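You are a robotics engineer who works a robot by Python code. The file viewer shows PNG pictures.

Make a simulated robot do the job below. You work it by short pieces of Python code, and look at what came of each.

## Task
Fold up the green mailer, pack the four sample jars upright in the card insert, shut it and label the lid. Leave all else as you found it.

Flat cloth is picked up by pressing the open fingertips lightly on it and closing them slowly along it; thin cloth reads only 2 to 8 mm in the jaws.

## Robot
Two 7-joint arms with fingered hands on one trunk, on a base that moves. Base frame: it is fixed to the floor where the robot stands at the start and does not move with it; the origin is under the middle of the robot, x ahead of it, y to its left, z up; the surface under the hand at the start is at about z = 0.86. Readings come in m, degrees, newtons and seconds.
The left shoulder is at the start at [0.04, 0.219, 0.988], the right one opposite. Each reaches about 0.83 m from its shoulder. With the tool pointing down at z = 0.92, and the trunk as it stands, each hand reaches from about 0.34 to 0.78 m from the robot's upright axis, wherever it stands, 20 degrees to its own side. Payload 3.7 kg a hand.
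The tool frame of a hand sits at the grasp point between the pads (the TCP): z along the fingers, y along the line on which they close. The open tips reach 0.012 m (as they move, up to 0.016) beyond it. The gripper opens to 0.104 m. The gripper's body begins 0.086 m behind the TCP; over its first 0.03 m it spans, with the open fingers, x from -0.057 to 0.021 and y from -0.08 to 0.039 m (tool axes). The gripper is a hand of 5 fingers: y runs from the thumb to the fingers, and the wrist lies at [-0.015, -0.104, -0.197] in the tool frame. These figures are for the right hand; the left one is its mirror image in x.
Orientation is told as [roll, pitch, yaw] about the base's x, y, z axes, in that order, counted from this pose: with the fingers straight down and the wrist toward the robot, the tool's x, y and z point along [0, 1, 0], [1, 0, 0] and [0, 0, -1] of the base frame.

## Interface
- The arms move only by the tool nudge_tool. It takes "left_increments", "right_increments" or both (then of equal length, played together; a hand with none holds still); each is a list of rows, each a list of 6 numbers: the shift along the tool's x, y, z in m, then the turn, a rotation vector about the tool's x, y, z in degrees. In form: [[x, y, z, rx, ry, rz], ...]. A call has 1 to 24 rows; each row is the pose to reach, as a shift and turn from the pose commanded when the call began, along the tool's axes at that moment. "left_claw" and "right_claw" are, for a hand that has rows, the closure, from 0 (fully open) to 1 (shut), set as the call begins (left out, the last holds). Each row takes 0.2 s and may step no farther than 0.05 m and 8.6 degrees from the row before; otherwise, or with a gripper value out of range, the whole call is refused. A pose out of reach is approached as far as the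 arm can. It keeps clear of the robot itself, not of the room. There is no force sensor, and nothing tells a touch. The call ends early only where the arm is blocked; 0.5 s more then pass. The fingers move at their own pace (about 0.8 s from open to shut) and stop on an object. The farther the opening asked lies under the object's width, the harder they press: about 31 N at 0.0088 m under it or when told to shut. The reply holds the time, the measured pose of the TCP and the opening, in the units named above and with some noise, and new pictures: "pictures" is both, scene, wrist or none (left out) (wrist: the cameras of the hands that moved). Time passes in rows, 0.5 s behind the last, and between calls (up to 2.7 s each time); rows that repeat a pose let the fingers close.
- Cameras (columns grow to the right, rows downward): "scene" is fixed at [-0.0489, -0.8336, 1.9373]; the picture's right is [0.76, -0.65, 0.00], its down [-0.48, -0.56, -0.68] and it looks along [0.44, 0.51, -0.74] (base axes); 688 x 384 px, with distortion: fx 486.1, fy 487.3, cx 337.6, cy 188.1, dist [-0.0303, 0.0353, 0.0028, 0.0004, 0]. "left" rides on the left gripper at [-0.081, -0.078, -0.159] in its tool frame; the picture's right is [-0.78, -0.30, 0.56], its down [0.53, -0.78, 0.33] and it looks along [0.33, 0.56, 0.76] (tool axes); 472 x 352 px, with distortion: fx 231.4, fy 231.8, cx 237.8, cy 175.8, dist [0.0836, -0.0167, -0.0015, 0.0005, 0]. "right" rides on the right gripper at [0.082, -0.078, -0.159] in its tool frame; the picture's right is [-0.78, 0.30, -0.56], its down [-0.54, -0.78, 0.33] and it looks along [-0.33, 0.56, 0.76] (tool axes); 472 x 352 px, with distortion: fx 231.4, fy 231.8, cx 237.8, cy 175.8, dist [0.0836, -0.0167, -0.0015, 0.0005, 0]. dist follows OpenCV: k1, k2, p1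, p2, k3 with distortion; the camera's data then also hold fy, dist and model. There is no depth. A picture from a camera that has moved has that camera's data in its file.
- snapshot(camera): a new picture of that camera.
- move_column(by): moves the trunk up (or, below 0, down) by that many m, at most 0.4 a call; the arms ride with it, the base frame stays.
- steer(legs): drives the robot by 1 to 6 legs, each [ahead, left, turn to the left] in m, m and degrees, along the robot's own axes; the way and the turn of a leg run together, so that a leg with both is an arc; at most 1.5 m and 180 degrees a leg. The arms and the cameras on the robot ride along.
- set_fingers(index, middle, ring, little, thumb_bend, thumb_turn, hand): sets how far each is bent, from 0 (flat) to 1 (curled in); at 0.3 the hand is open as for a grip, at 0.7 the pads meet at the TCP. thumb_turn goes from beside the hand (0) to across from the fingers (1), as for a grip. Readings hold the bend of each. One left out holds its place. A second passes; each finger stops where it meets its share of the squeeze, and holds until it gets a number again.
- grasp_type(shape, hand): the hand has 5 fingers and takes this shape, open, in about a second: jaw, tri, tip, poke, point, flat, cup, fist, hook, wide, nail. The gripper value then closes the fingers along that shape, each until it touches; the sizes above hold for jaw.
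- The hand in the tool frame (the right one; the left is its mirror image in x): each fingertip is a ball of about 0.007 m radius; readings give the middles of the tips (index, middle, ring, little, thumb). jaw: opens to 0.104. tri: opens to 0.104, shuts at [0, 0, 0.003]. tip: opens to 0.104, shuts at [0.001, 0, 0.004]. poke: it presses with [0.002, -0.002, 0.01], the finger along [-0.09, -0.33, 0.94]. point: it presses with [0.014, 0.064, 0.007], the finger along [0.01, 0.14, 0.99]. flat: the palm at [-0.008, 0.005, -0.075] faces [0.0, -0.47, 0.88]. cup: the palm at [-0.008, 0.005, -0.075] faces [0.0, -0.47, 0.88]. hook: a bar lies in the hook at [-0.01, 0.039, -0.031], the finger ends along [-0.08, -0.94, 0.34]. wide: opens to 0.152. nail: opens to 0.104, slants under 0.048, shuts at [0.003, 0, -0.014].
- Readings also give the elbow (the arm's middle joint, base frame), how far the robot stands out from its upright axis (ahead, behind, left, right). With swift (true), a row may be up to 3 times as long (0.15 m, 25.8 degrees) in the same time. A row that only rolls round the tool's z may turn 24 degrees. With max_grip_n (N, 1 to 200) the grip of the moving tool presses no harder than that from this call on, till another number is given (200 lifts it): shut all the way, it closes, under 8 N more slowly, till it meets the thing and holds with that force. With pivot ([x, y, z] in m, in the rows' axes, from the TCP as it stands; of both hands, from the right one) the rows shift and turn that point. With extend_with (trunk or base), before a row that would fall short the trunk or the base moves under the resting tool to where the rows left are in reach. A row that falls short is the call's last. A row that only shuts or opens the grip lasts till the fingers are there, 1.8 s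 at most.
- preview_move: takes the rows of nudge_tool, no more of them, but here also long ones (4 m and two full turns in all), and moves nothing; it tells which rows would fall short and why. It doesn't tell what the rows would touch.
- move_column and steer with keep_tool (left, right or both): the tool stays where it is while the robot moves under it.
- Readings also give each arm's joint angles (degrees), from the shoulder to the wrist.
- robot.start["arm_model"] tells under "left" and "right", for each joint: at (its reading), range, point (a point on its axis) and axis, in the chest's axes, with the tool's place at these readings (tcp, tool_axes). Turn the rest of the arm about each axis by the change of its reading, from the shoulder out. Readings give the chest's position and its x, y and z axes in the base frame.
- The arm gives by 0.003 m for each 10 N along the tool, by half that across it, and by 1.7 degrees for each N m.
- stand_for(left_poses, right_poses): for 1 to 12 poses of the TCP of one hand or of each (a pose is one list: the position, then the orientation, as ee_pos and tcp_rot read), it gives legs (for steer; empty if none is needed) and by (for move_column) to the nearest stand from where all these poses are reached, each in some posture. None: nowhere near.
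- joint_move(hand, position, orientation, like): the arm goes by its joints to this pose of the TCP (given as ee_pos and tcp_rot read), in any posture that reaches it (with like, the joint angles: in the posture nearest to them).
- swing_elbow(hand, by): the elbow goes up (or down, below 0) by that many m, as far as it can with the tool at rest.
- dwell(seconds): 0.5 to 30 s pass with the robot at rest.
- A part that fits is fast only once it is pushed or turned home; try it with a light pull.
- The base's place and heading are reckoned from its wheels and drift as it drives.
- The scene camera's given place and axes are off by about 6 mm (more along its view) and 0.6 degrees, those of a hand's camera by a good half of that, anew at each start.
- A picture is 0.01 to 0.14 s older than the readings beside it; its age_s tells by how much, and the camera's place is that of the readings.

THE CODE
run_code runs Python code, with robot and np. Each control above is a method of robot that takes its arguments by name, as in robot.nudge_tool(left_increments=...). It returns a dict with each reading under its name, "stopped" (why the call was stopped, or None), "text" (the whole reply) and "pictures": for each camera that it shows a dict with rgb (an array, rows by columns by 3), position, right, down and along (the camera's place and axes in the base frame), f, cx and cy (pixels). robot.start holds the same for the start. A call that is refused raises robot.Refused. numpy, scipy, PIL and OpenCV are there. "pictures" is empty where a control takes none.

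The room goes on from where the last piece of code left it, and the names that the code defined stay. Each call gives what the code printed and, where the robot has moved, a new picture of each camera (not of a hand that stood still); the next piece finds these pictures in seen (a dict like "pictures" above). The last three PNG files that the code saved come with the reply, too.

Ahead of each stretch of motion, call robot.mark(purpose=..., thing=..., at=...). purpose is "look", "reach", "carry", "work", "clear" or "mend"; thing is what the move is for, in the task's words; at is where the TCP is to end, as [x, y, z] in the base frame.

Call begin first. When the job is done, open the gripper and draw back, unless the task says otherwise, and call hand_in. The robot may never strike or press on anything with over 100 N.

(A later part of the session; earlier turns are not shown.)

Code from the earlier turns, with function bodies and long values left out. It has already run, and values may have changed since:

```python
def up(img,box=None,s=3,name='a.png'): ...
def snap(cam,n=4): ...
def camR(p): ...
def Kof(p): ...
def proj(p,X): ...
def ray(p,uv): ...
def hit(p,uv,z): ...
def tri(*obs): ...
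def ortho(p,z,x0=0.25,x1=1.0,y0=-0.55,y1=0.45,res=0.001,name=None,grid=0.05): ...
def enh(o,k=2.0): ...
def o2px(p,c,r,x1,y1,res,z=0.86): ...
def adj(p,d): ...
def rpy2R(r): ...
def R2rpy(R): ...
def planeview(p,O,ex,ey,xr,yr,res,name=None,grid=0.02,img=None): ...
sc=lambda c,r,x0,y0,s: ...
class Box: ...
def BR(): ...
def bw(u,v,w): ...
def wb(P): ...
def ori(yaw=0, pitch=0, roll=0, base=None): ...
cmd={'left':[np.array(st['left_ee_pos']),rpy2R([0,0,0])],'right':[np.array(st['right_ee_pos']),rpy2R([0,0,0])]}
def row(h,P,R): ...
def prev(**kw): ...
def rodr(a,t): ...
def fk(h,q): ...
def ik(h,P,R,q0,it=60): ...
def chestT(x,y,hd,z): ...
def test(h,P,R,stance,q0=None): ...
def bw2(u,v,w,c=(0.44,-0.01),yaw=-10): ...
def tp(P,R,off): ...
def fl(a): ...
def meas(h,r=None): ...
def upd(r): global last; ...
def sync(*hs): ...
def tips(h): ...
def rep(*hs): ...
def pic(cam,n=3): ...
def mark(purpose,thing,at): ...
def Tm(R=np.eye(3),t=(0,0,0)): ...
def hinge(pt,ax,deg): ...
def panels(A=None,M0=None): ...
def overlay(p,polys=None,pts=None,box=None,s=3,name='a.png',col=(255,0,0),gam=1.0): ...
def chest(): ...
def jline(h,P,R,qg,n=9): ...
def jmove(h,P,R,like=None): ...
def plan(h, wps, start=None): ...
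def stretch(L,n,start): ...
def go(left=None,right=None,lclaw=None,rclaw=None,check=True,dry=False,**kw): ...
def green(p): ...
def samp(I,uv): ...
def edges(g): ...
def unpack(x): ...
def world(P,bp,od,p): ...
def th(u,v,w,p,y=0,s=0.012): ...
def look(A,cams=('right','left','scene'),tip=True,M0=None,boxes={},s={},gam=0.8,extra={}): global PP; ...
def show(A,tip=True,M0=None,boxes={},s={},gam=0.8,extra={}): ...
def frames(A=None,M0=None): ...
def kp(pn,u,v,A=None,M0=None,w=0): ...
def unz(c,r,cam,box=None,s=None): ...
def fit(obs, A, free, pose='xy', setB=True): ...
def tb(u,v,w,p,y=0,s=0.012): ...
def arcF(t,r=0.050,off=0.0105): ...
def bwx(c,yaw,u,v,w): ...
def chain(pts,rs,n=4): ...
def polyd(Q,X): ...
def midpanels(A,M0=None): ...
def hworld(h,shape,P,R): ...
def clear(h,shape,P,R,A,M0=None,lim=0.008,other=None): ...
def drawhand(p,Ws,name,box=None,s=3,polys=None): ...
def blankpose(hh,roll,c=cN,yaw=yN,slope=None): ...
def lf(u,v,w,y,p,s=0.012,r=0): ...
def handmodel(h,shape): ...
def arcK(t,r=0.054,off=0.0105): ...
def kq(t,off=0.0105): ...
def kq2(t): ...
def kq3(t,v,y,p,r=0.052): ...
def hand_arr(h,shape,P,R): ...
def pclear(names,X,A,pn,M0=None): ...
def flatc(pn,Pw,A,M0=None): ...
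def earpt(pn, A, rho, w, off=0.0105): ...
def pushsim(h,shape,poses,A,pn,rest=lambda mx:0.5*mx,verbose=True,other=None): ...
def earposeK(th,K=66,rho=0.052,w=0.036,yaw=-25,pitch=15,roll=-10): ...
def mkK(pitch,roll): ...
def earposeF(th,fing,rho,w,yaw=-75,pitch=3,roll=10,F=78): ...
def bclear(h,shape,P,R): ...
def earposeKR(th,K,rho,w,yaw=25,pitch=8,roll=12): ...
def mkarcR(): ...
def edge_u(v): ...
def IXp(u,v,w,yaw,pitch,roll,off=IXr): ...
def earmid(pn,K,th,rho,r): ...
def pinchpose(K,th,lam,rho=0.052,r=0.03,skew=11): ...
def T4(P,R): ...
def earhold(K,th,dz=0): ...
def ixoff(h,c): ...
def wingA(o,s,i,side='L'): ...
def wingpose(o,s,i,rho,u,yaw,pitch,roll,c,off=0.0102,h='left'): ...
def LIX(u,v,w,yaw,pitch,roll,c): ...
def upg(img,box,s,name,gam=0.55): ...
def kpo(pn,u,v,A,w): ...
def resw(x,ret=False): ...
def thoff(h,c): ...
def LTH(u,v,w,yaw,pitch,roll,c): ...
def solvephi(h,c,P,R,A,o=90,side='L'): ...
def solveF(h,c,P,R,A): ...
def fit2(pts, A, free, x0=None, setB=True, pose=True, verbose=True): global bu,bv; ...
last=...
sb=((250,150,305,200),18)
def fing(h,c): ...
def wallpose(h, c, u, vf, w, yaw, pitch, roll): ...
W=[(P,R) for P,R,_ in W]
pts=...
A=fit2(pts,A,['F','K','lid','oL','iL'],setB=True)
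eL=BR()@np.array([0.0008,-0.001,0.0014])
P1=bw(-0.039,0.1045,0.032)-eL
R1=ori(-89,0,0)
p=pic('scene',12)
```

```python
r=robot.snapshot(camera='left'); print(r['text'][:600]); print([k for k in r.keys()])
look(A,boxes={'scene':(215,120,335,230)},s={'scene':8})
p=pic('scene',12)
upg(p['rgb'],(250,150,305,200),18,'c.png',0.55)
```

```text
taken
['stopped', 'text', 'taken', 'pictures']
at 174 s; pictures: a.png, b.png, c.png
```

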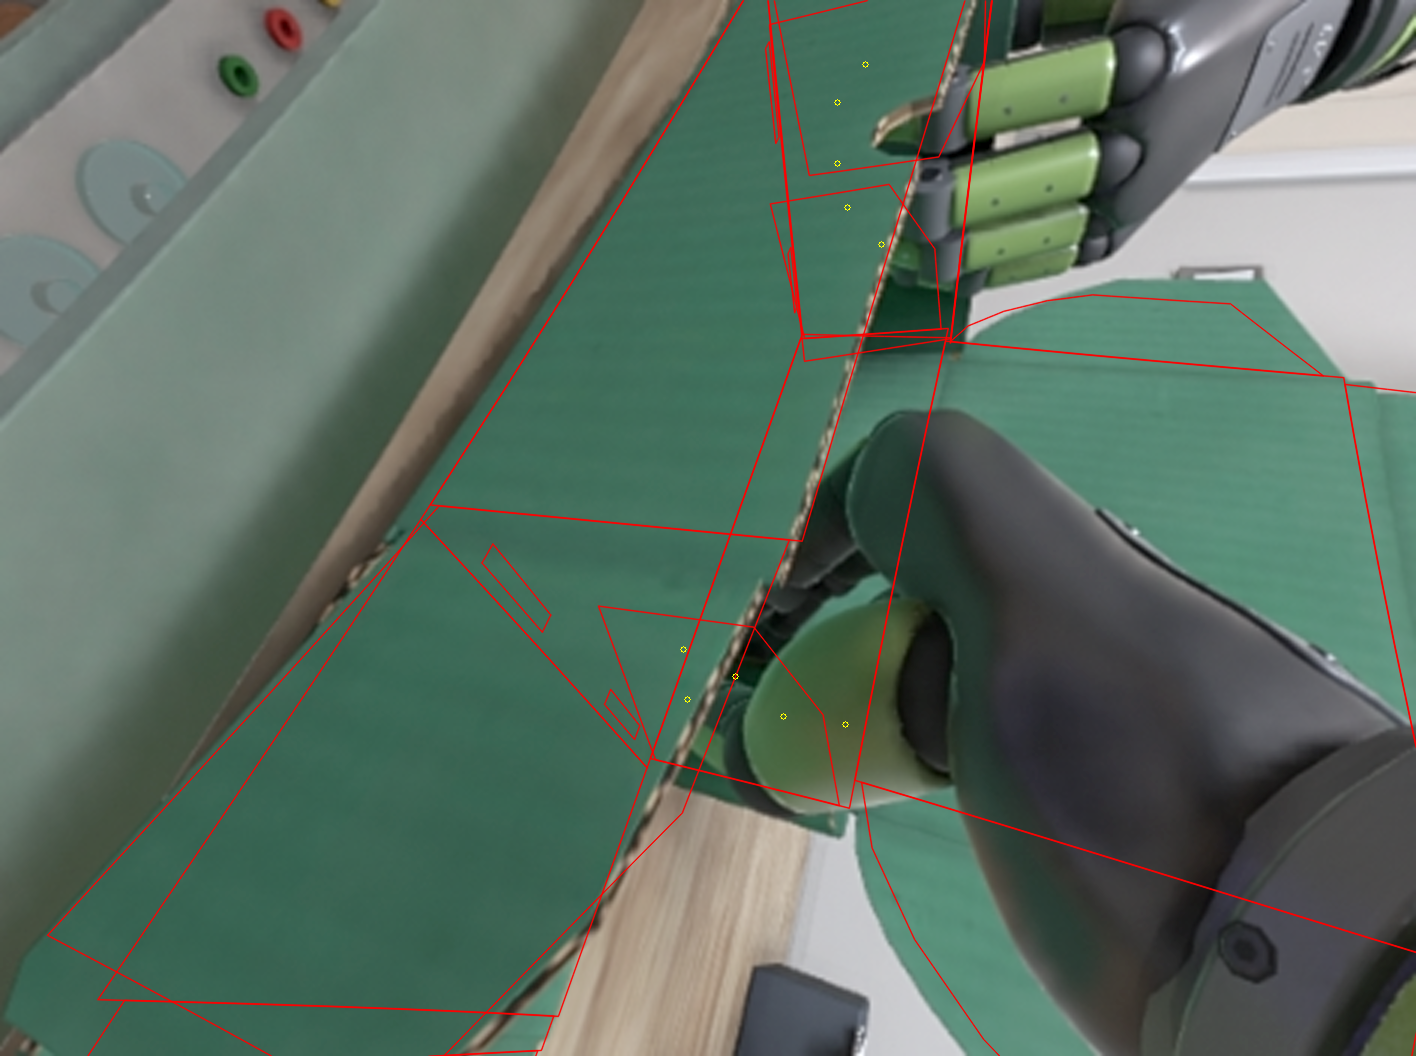

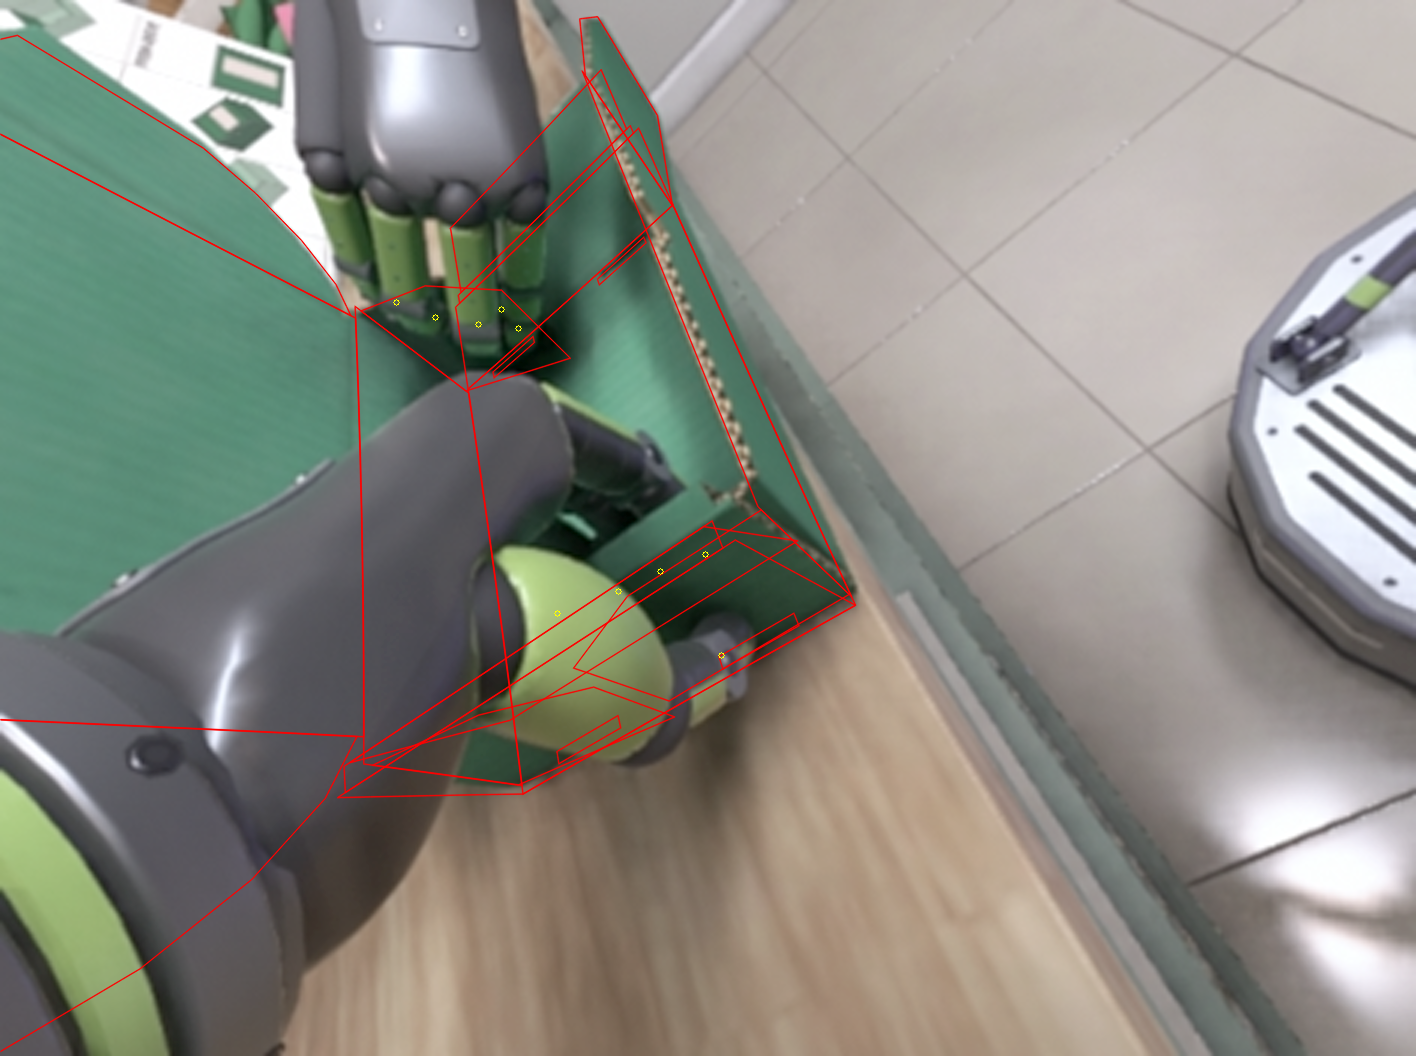

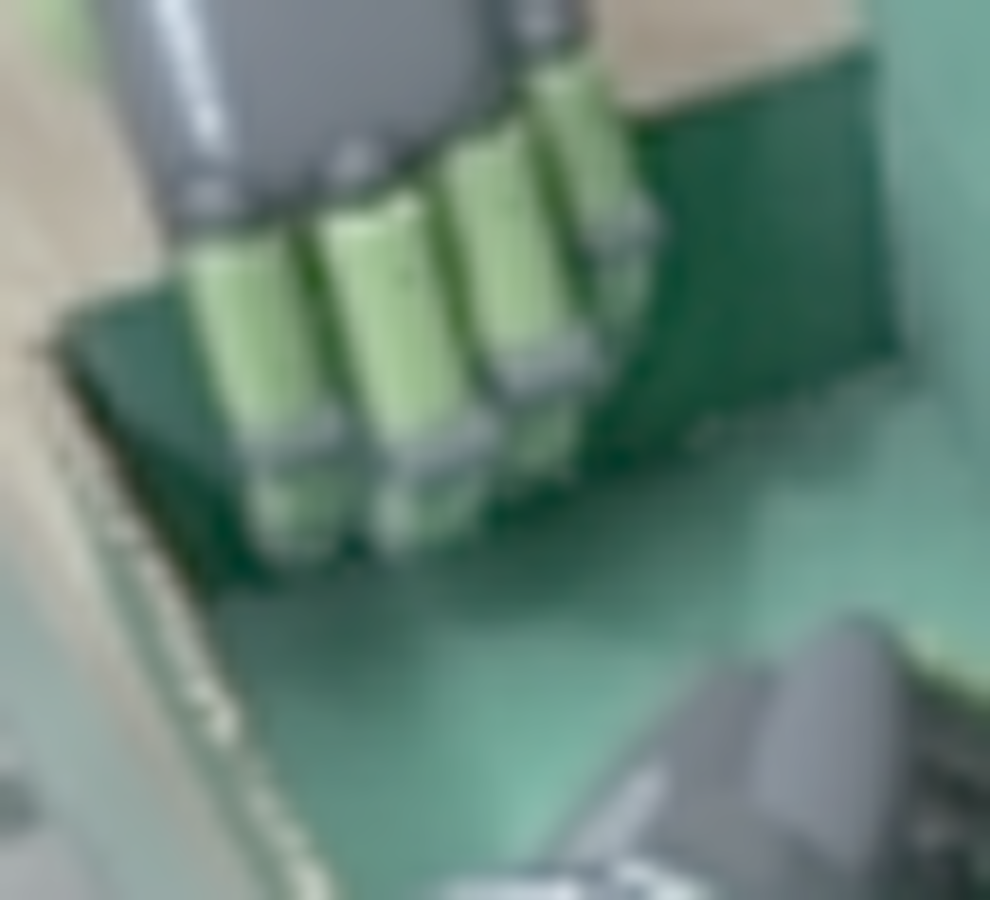

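```python
P,R=cmd['left']
P1=P+BR()@np.array([0,0.001,-0.006])
mark('work','left side wall of the mailer',P1)
go(left=[(P1,R,3)])
print(np.round([wb(t) for t in tips('left')],4)); print(last['left_fingertips'])
look(A,boxes={'scene':(215,120,335,230),'left':(150,110,330,250)},s={'scene':8,'left':7})
p=pic('scene',12)
upg(p['rgb'],(250,150,305,200),18,'c.png',0.55)
```

```text
left tcp [0.4445 0.0737 0.8872] box [-0.0386  0.108   0.0261] err mm [1.2 1.5 1.5] deg [ 0.1  0.  -0. ] gap 0.0198 bend [0.61, 0.61, 0.61, 0.61, 0.77, 1.0] q [ 66  27 -56  78  92 -82 -50]
[[-0.0452  0.0888  0.0237]
 [-0.0267  0.0881  0.023 ]
 [-0.0102  0.0884  0.0268]
 [ 0.0047  0.087   0.0379]
 [-0.0395  0.1101  0.0262]]
[[-0.0069, 0.0191, 0.0024], [0.0116, 0.0202, 0.0031], [0.0281, 0.0201, -0.0007], [0.0429, 0.0218, -0.0118], [-0.0009, -0.0021, -0.0001]]
at 175 s; pictures: scene, left, a.png, b.png, c.png
```

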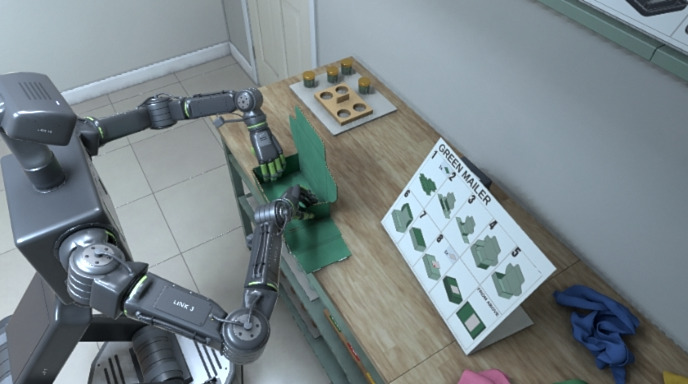

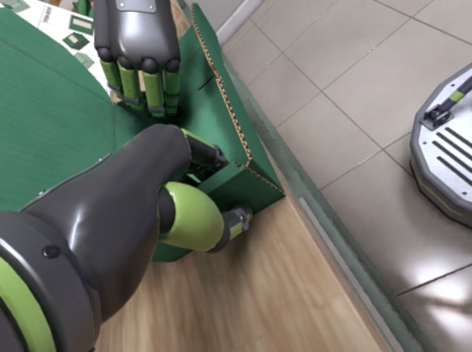

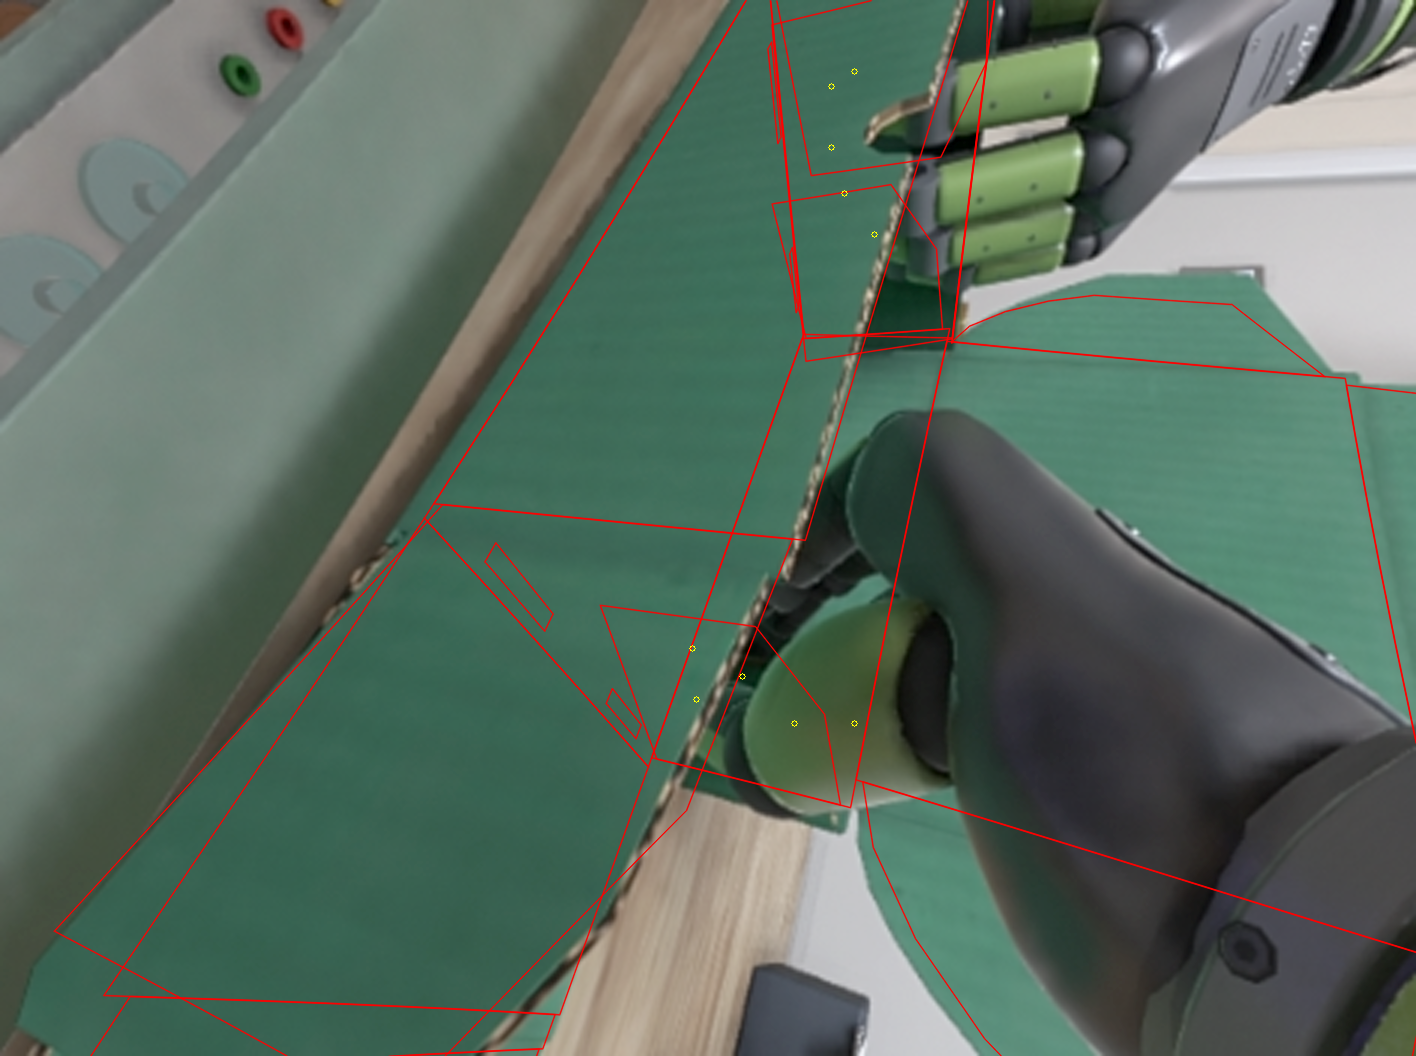

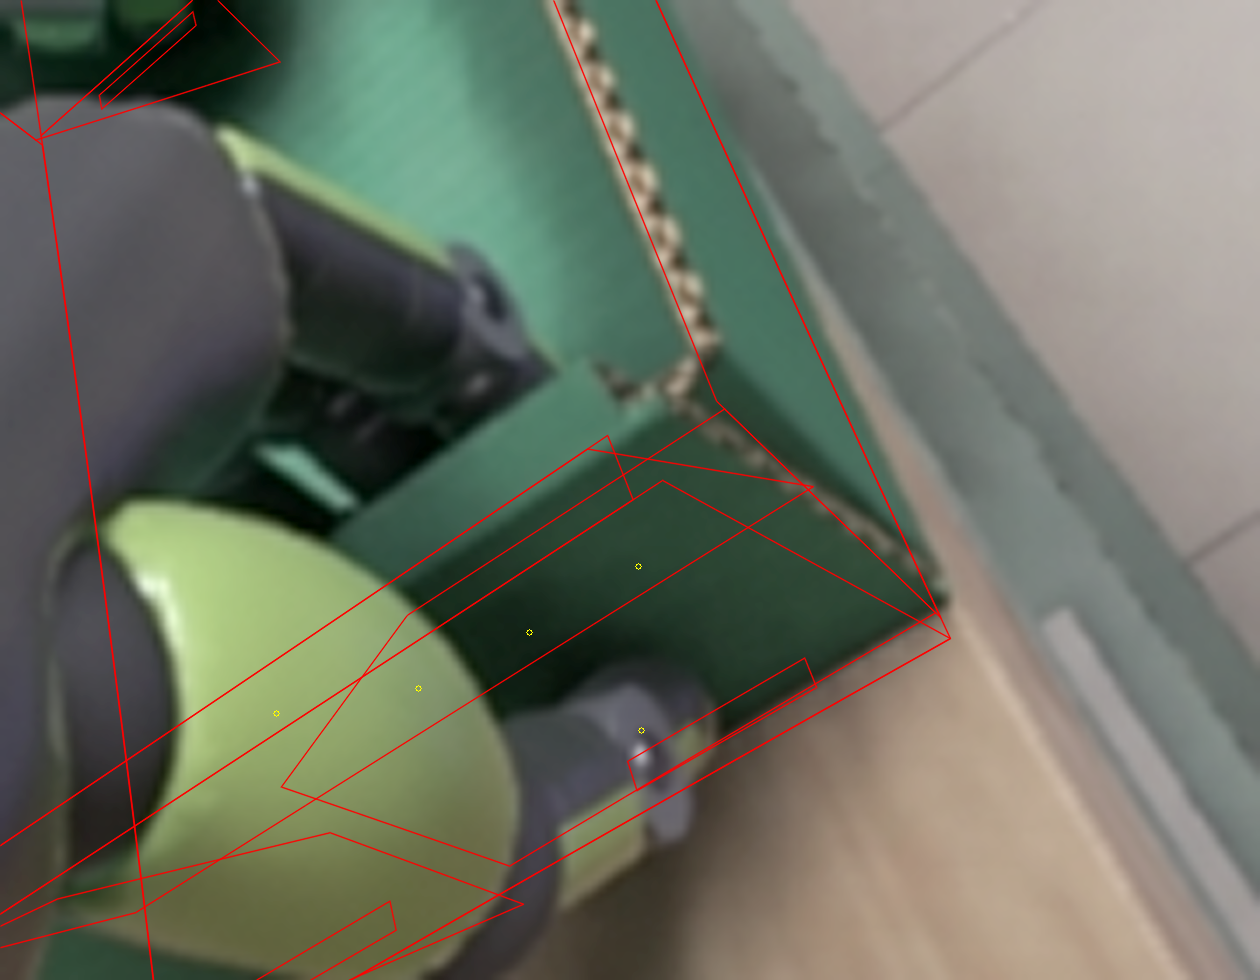

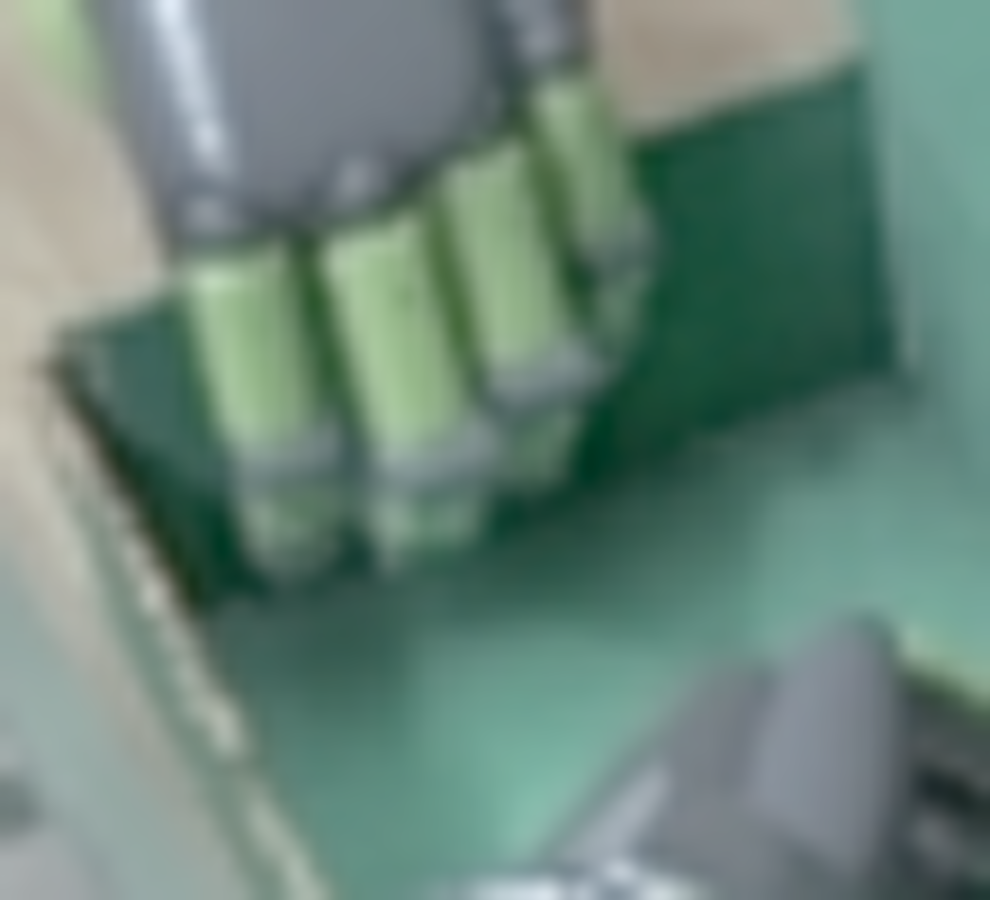

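```python
P,R=cmd['left']
P1=P+BR()@np.array([0,0.0,-0.005])
mark('work','left side wall of the mailer',P1)
go(left=[(P1,R,2)])
print(np.round([wb(t) for t in tips('left')],4)); print(last['left_fingertips']); print(last['text'][-300:])
look(A,boxes={'scene':(215,120,335,230),'left':(150,110,330,250)},s={'scene':8,'left':7})
p=pic('scene',12)
upg(p['rgb'],(250,150,305,200),18,'c.png',0.55)
```

```text
left tcp [0.4446 0.0731 0.8864] box [-0.0384  0.1075  0.0253] err mm [1.4 1.  5.7] deg [-0.1 -0.4  0.1] gap 0.0199 bend [0.63, 0.62, 0.62, 0.61, 0.78, 1.0] q [ 66  27 -56  78  92 -82 -51]
[[-0.0449  0.0894  0.023 ]
 [-0.0277  0.0879  0.0232]
 [-0.0111  0.089   0.0271]
 [ 0.0047  0.0875  0.0377]
 [-0.0399  0.1088  0.0258]]
[[-0.0069, 0.018, 0.0023], [0.0103, 0.0198, 0.0022], [0.0269, 0.019, -0.0016], [0.0428, 0.0208, -0.0121], [-0.0015, -0.0013, -0.0005]]
bout the tool's z of: [110.0, -220.0]
trunk travel left (down, up): [-0.355, 0.116]
robot x, y, heading: [-0.0767, 0.0903, -9.9]
stands out: [0.59, 0.37, 0.429, 0.517]
chest position: [-0.0759, 0.0911, 1.1193]
chest axes: [[0.9848, -0.1738, -0.0006], [0.1738, 0.9848, -0.0006], [0.0007, 0.0004, 1.0]]
at 175 s; pictures: scene, a.png, b.png, c.png
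```

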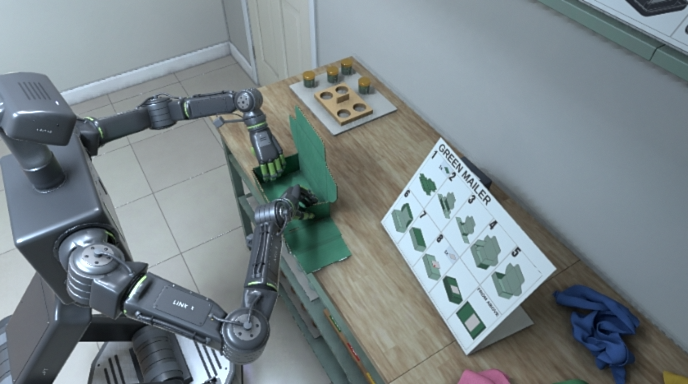

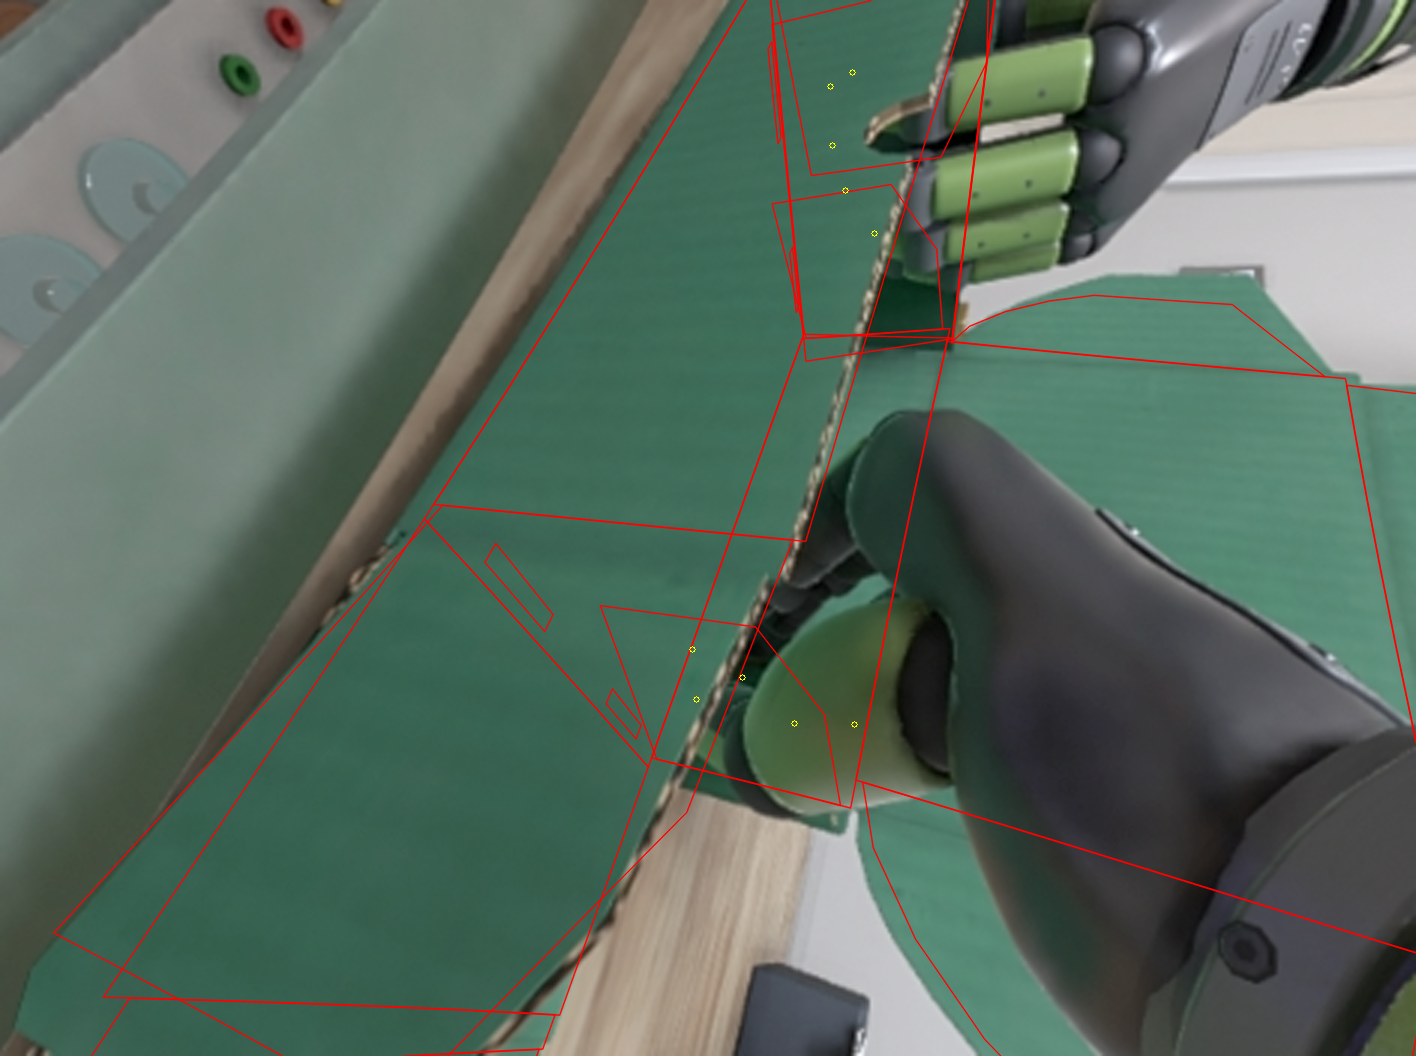

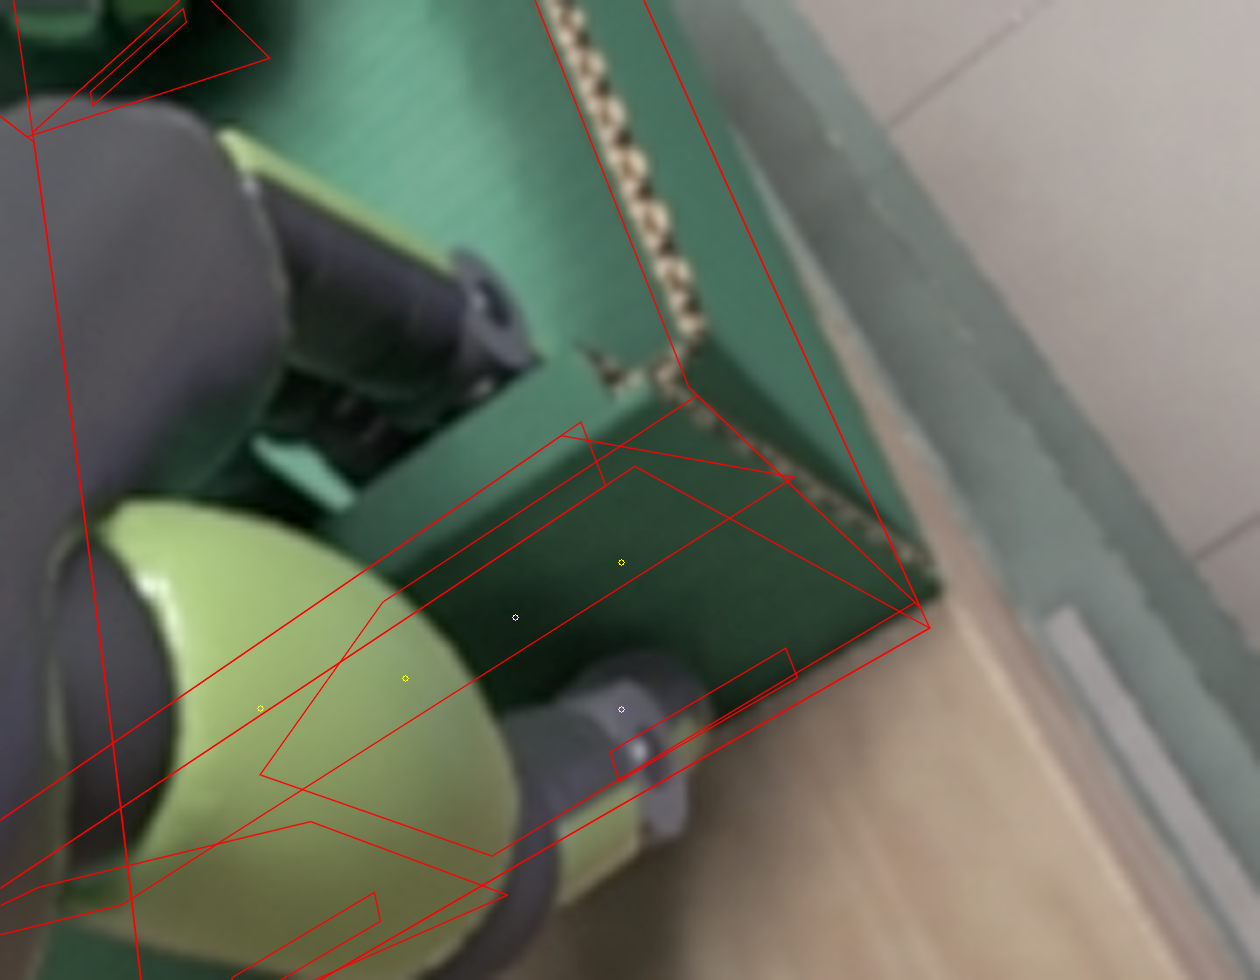

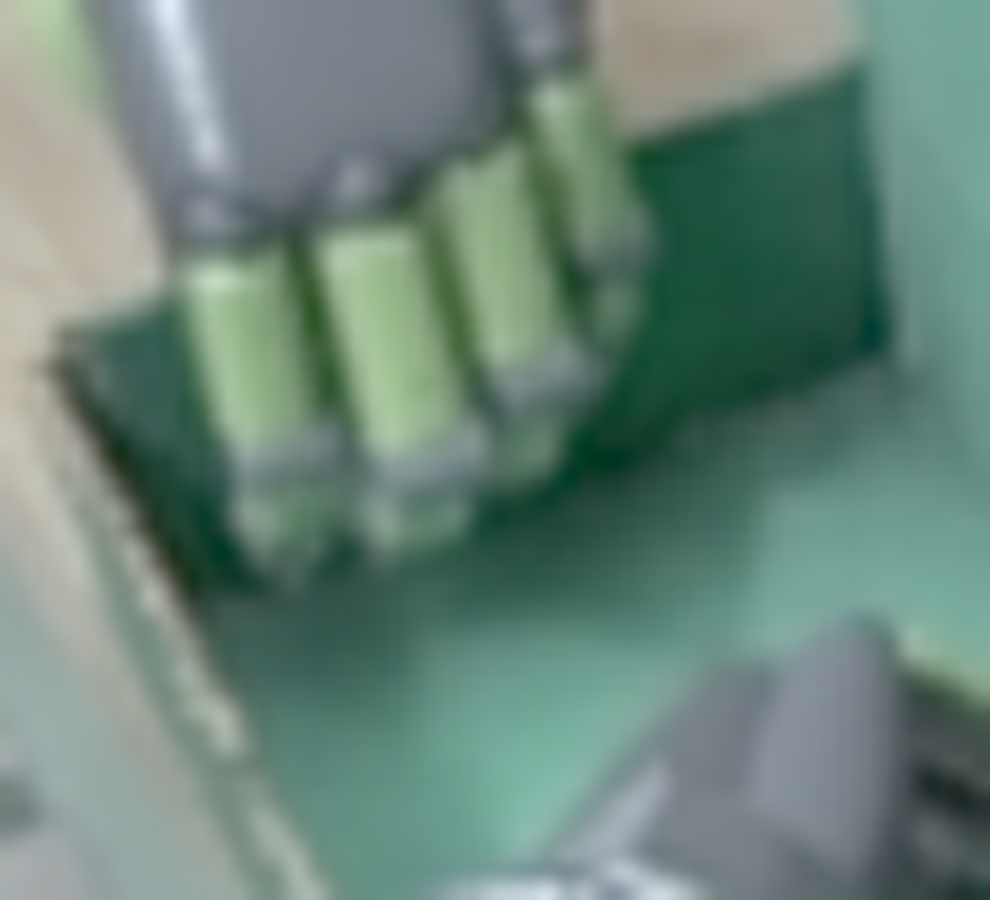

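```python
P,R=cmd['left']
P1=bw(-0.041,0.103,0.032)
mark('clear','left side wall of the mailer',P1)
go(left=[(P+BR()@np.array([0,0,0.004]),R,1),(P1,R,2)],lclaw=0.42)
print(np.round([wb(t) for t in tips('left')],4))
look(A,boxes={'scene':(215,120,335,230)},s={'scene':8})
p=pic('scene',12)
upg(p['rgb'],(250,150,305,200),18,'c.png',0.55)
```

```text
left tcp [0.4411 0.0657 0.8941] box [-0.0399  0.0994  0.033 ] err mm [ 1.1 -3.6  1. ] deg [-0.1 -0.3 -0. ] gap 0.0656 bend [0.4, 0.42, 0.47, 0.47, 0.47, 1.0] q [ 67  27 -56  79  92 -82 -49]
[[-0.0457  0.0533  0.0291]
 [-0.0283  0.0565  0.0288]
 [-0.012   0.0621  0.033 ]
 [ 0.0032  0.0602  0.0446]
 [-0.041   0.1401  0.03  ]]
at 177 s; pictures: scene, left, a.png, b.png, c.png
```

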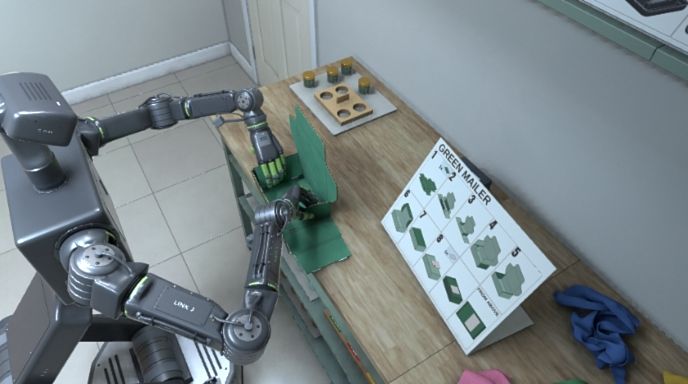

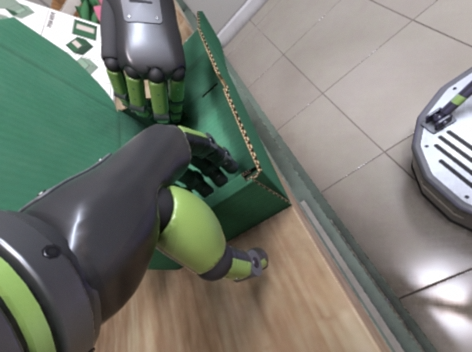

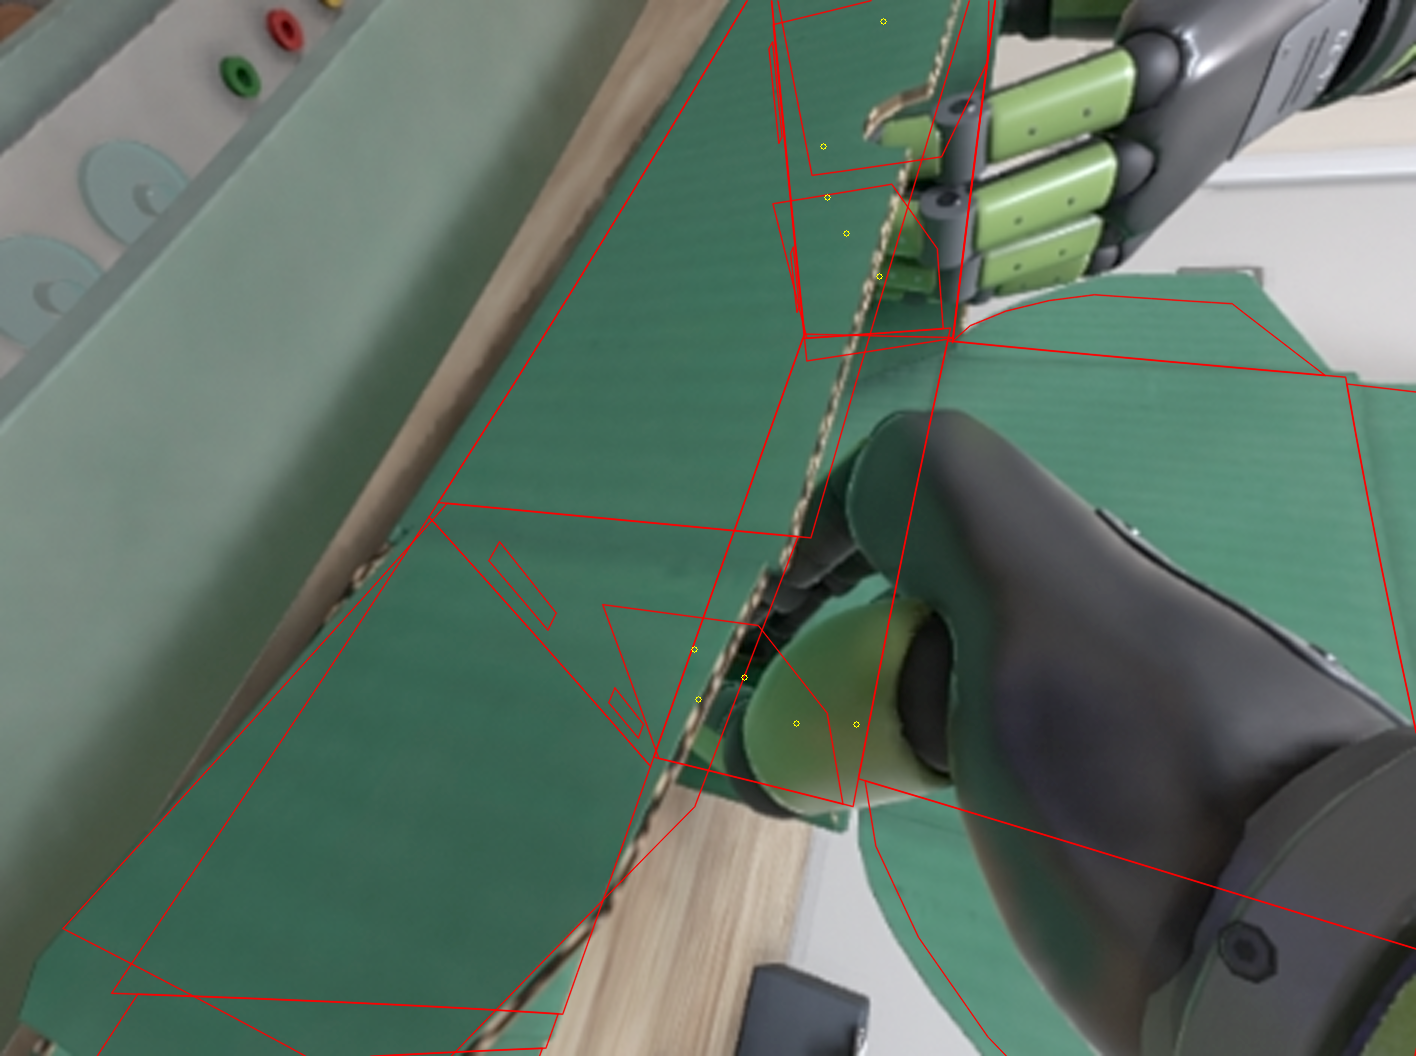

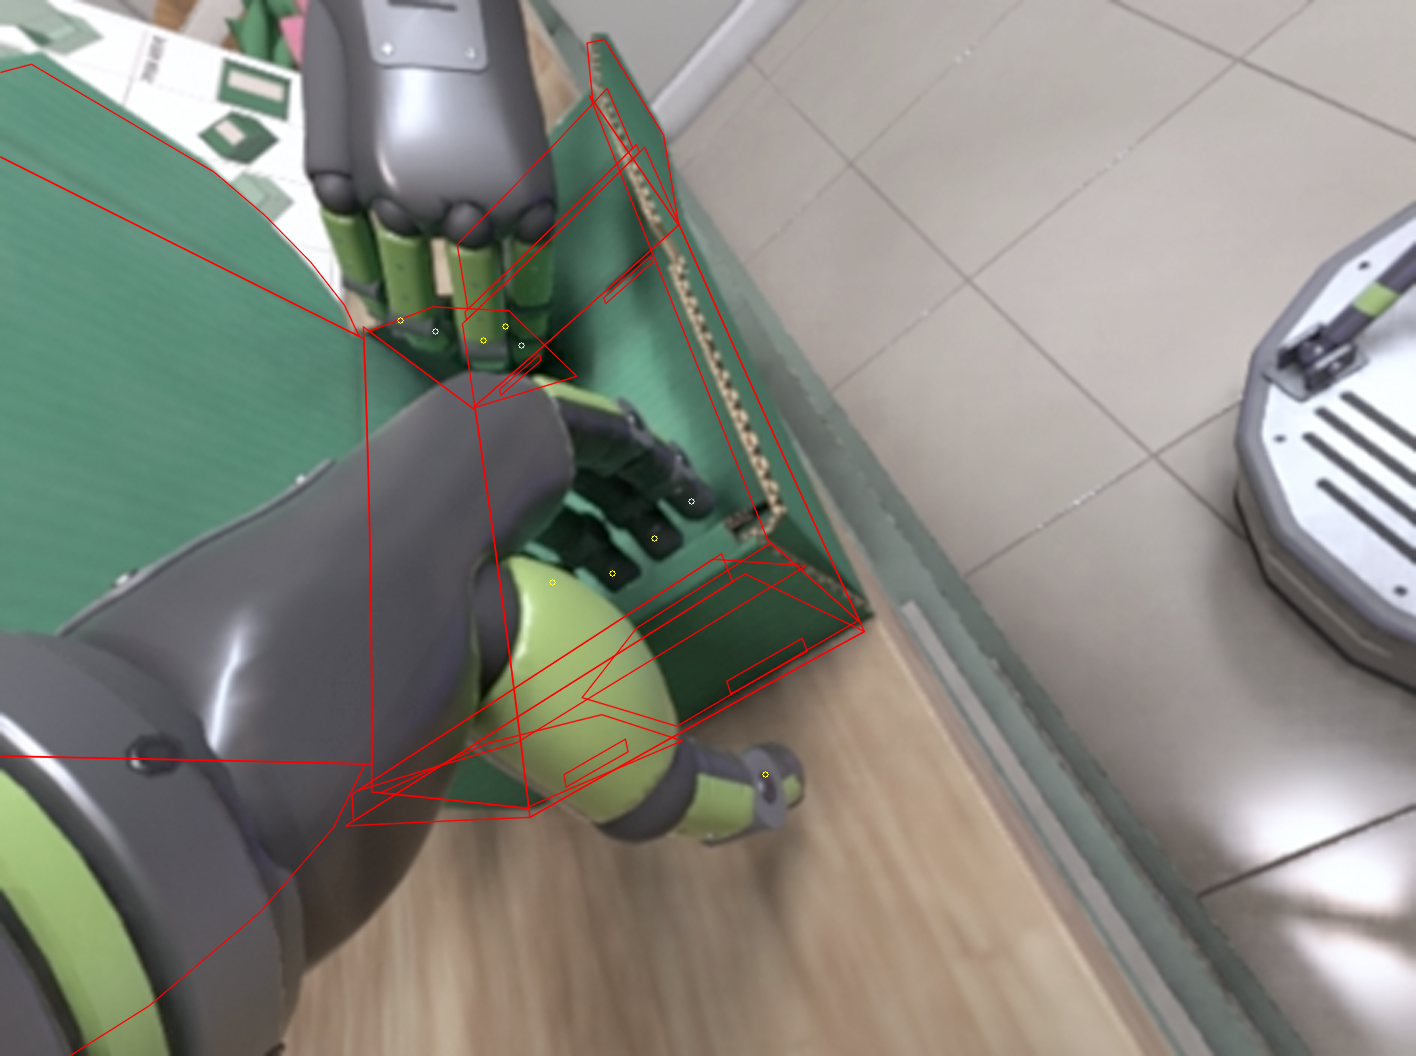

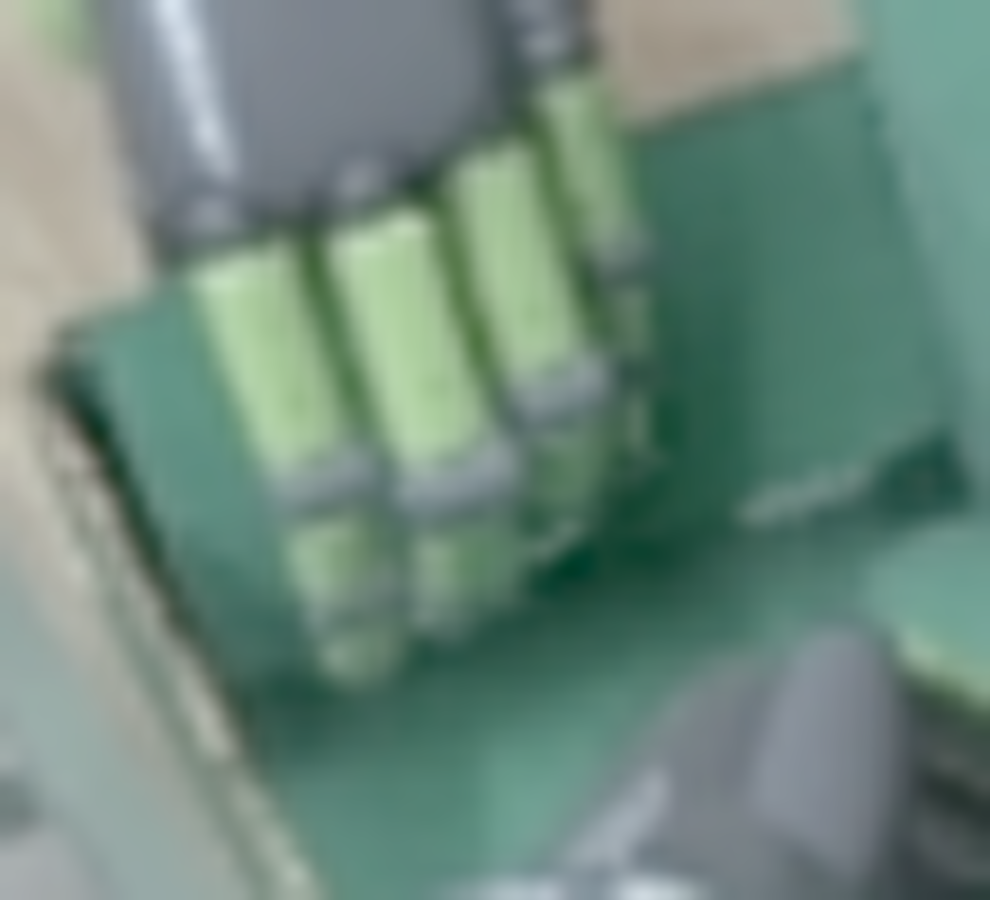

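```python
PP['scene']=p
pts=[('left','F',-0.1383,0.1046,0,(780,508)),
('left','base',-0.0715,0.110,-0.002,(874,613)),('left','base',-0.023,-0.1013,0,(609,297)),
('right','F',-0.1383,0.011,0,(932,85)),('right','F',-0.1383,-0.011,0,(910,150)),
('right','F',-0.0715,-0.1046,-0.002,(400,535)),('right','F',-0.1383,-0.1046,0,(772,570)),
('right','lid',0.278,0.0965,0,(1335,372)),('right','K',0.1395,0.0965,0,(957,352)),
('scene','iL',0.0375,0.251,0,(805,500),sb),('scene','oL',0.068,0.176,0,(858,55),sb),('scene','oL',-0.0715,0.176,0,(55,335),sb)]
A=fit2(pts,A,['F','K','lid','oL','iL'],setB=True)
print(np.round([wb(t) for t in tips('left')],4))
```

```text
d [-2.6 -6. ] 0.83 {'F': np.float64(80.8), 'K': np.float64(95.3), 'lid': np.float64(-6.8), 'oL': np.float64(88.8), 'iL': np.float64(68.0)} res [2.9 2.4 2.8 1.3 2.2 2.9 6.3 7.9 3.6 0.7 0.2 0.3] B [ 0.4523 -0.0466  0.8611] -13.65
[[-0.0438  0.0604  0.0291]
 [-0.0264  0.0634  0.0288]
 [-0.0099  0.0687  0.033 ]
 [ 0.0052  0.0666  0.0446]
 [-0.0378  0.1472  0.03  ]]
at 177 s; pictures: none, as the robot has not moved
```

```python
P1=bw(-0.045,0.112,0.058); R1=ori(-88,45,0)
print(clear('left',0.42,P1,R1,A,lim=0.015,other=hworld('right',1,*meas('right'))))
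P2=bw(-0.045,0.105,0.006)
print(prev(left=[(P1,R1),(P2,R1)]))
mark('mend','left side wall of the mailer',P1)
go(left=[(P1,R1)])
upd(robot.grasp_type(shape='hook',hand='left'))
rep('left'); print(last['left_fingertips']); print(np.round([wb(t) for t in tips('left')],4))
look(A,boxes={'scene':(215,100,335,210)},s={'scene':8})
```

```text
[(11, 'ring11', 'iL'), (12, 'middle11', 'iL'), (12, 'ring11', 'sL'), (13, 'index10', 'sL'), (13, 'index11', 'iL'), (13, 'middle10', 'sL'), (14, 'little11', 'iL'), (14, 'little11', 'sL')]
every row is in reach
left fingertips at the last pose, as now bent (base frame): [[0.421, 0.031, 0.899], [0.438, 0.029, 0.896], [0.455, 0.032, 0.896], [0.471, 0.036, 0.906], [0.44, 0.09, 0.839]]
left tcp [0.4343 0.0712 0.9203] box [-0.0452  0.1102  0.0592] err mm [-0.2 -1.8  1.2] deg [ 0.  -0.1 -0.1] gap 0.0607 bend [0.47, 0.47, 0.47, 0.47, 0.46, 0.99] q [ 46  30 -33  75 122 -74 -74]
left tcp [0.4345 0.0714 0.9202] box [-0.0451  0.1104  0.0591] err mm [-0.1 -1.6  1.1] deg [ 0.  -0.1 -0.1] gap 0.0403 bend [0.57, 0.48, 0.57, 0.64, 0.76, 0.18] q [ 46  30 -33  75 122 -74 -74]
[[-0.0081, 0.0348, -0.0162], [0.0091, 0.0403, -0.0082], [0.0283, 0.0319, -0.0148], [0.0475, 0.0235, -0.0286], [-0.0487, 0.0495, -0.0415]]
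[[-0.0528  0.097   0.0952]
 [-0.0353  0.0881  0.0934]
 [-0.0164  0.0993  0.0922]
 [ 0.0022  0.1156  0.096 ]
 [-0.0937  0.1032  0.1234]]
at 181 s; pictures: scene, left, a.png, b.png, c.png
```

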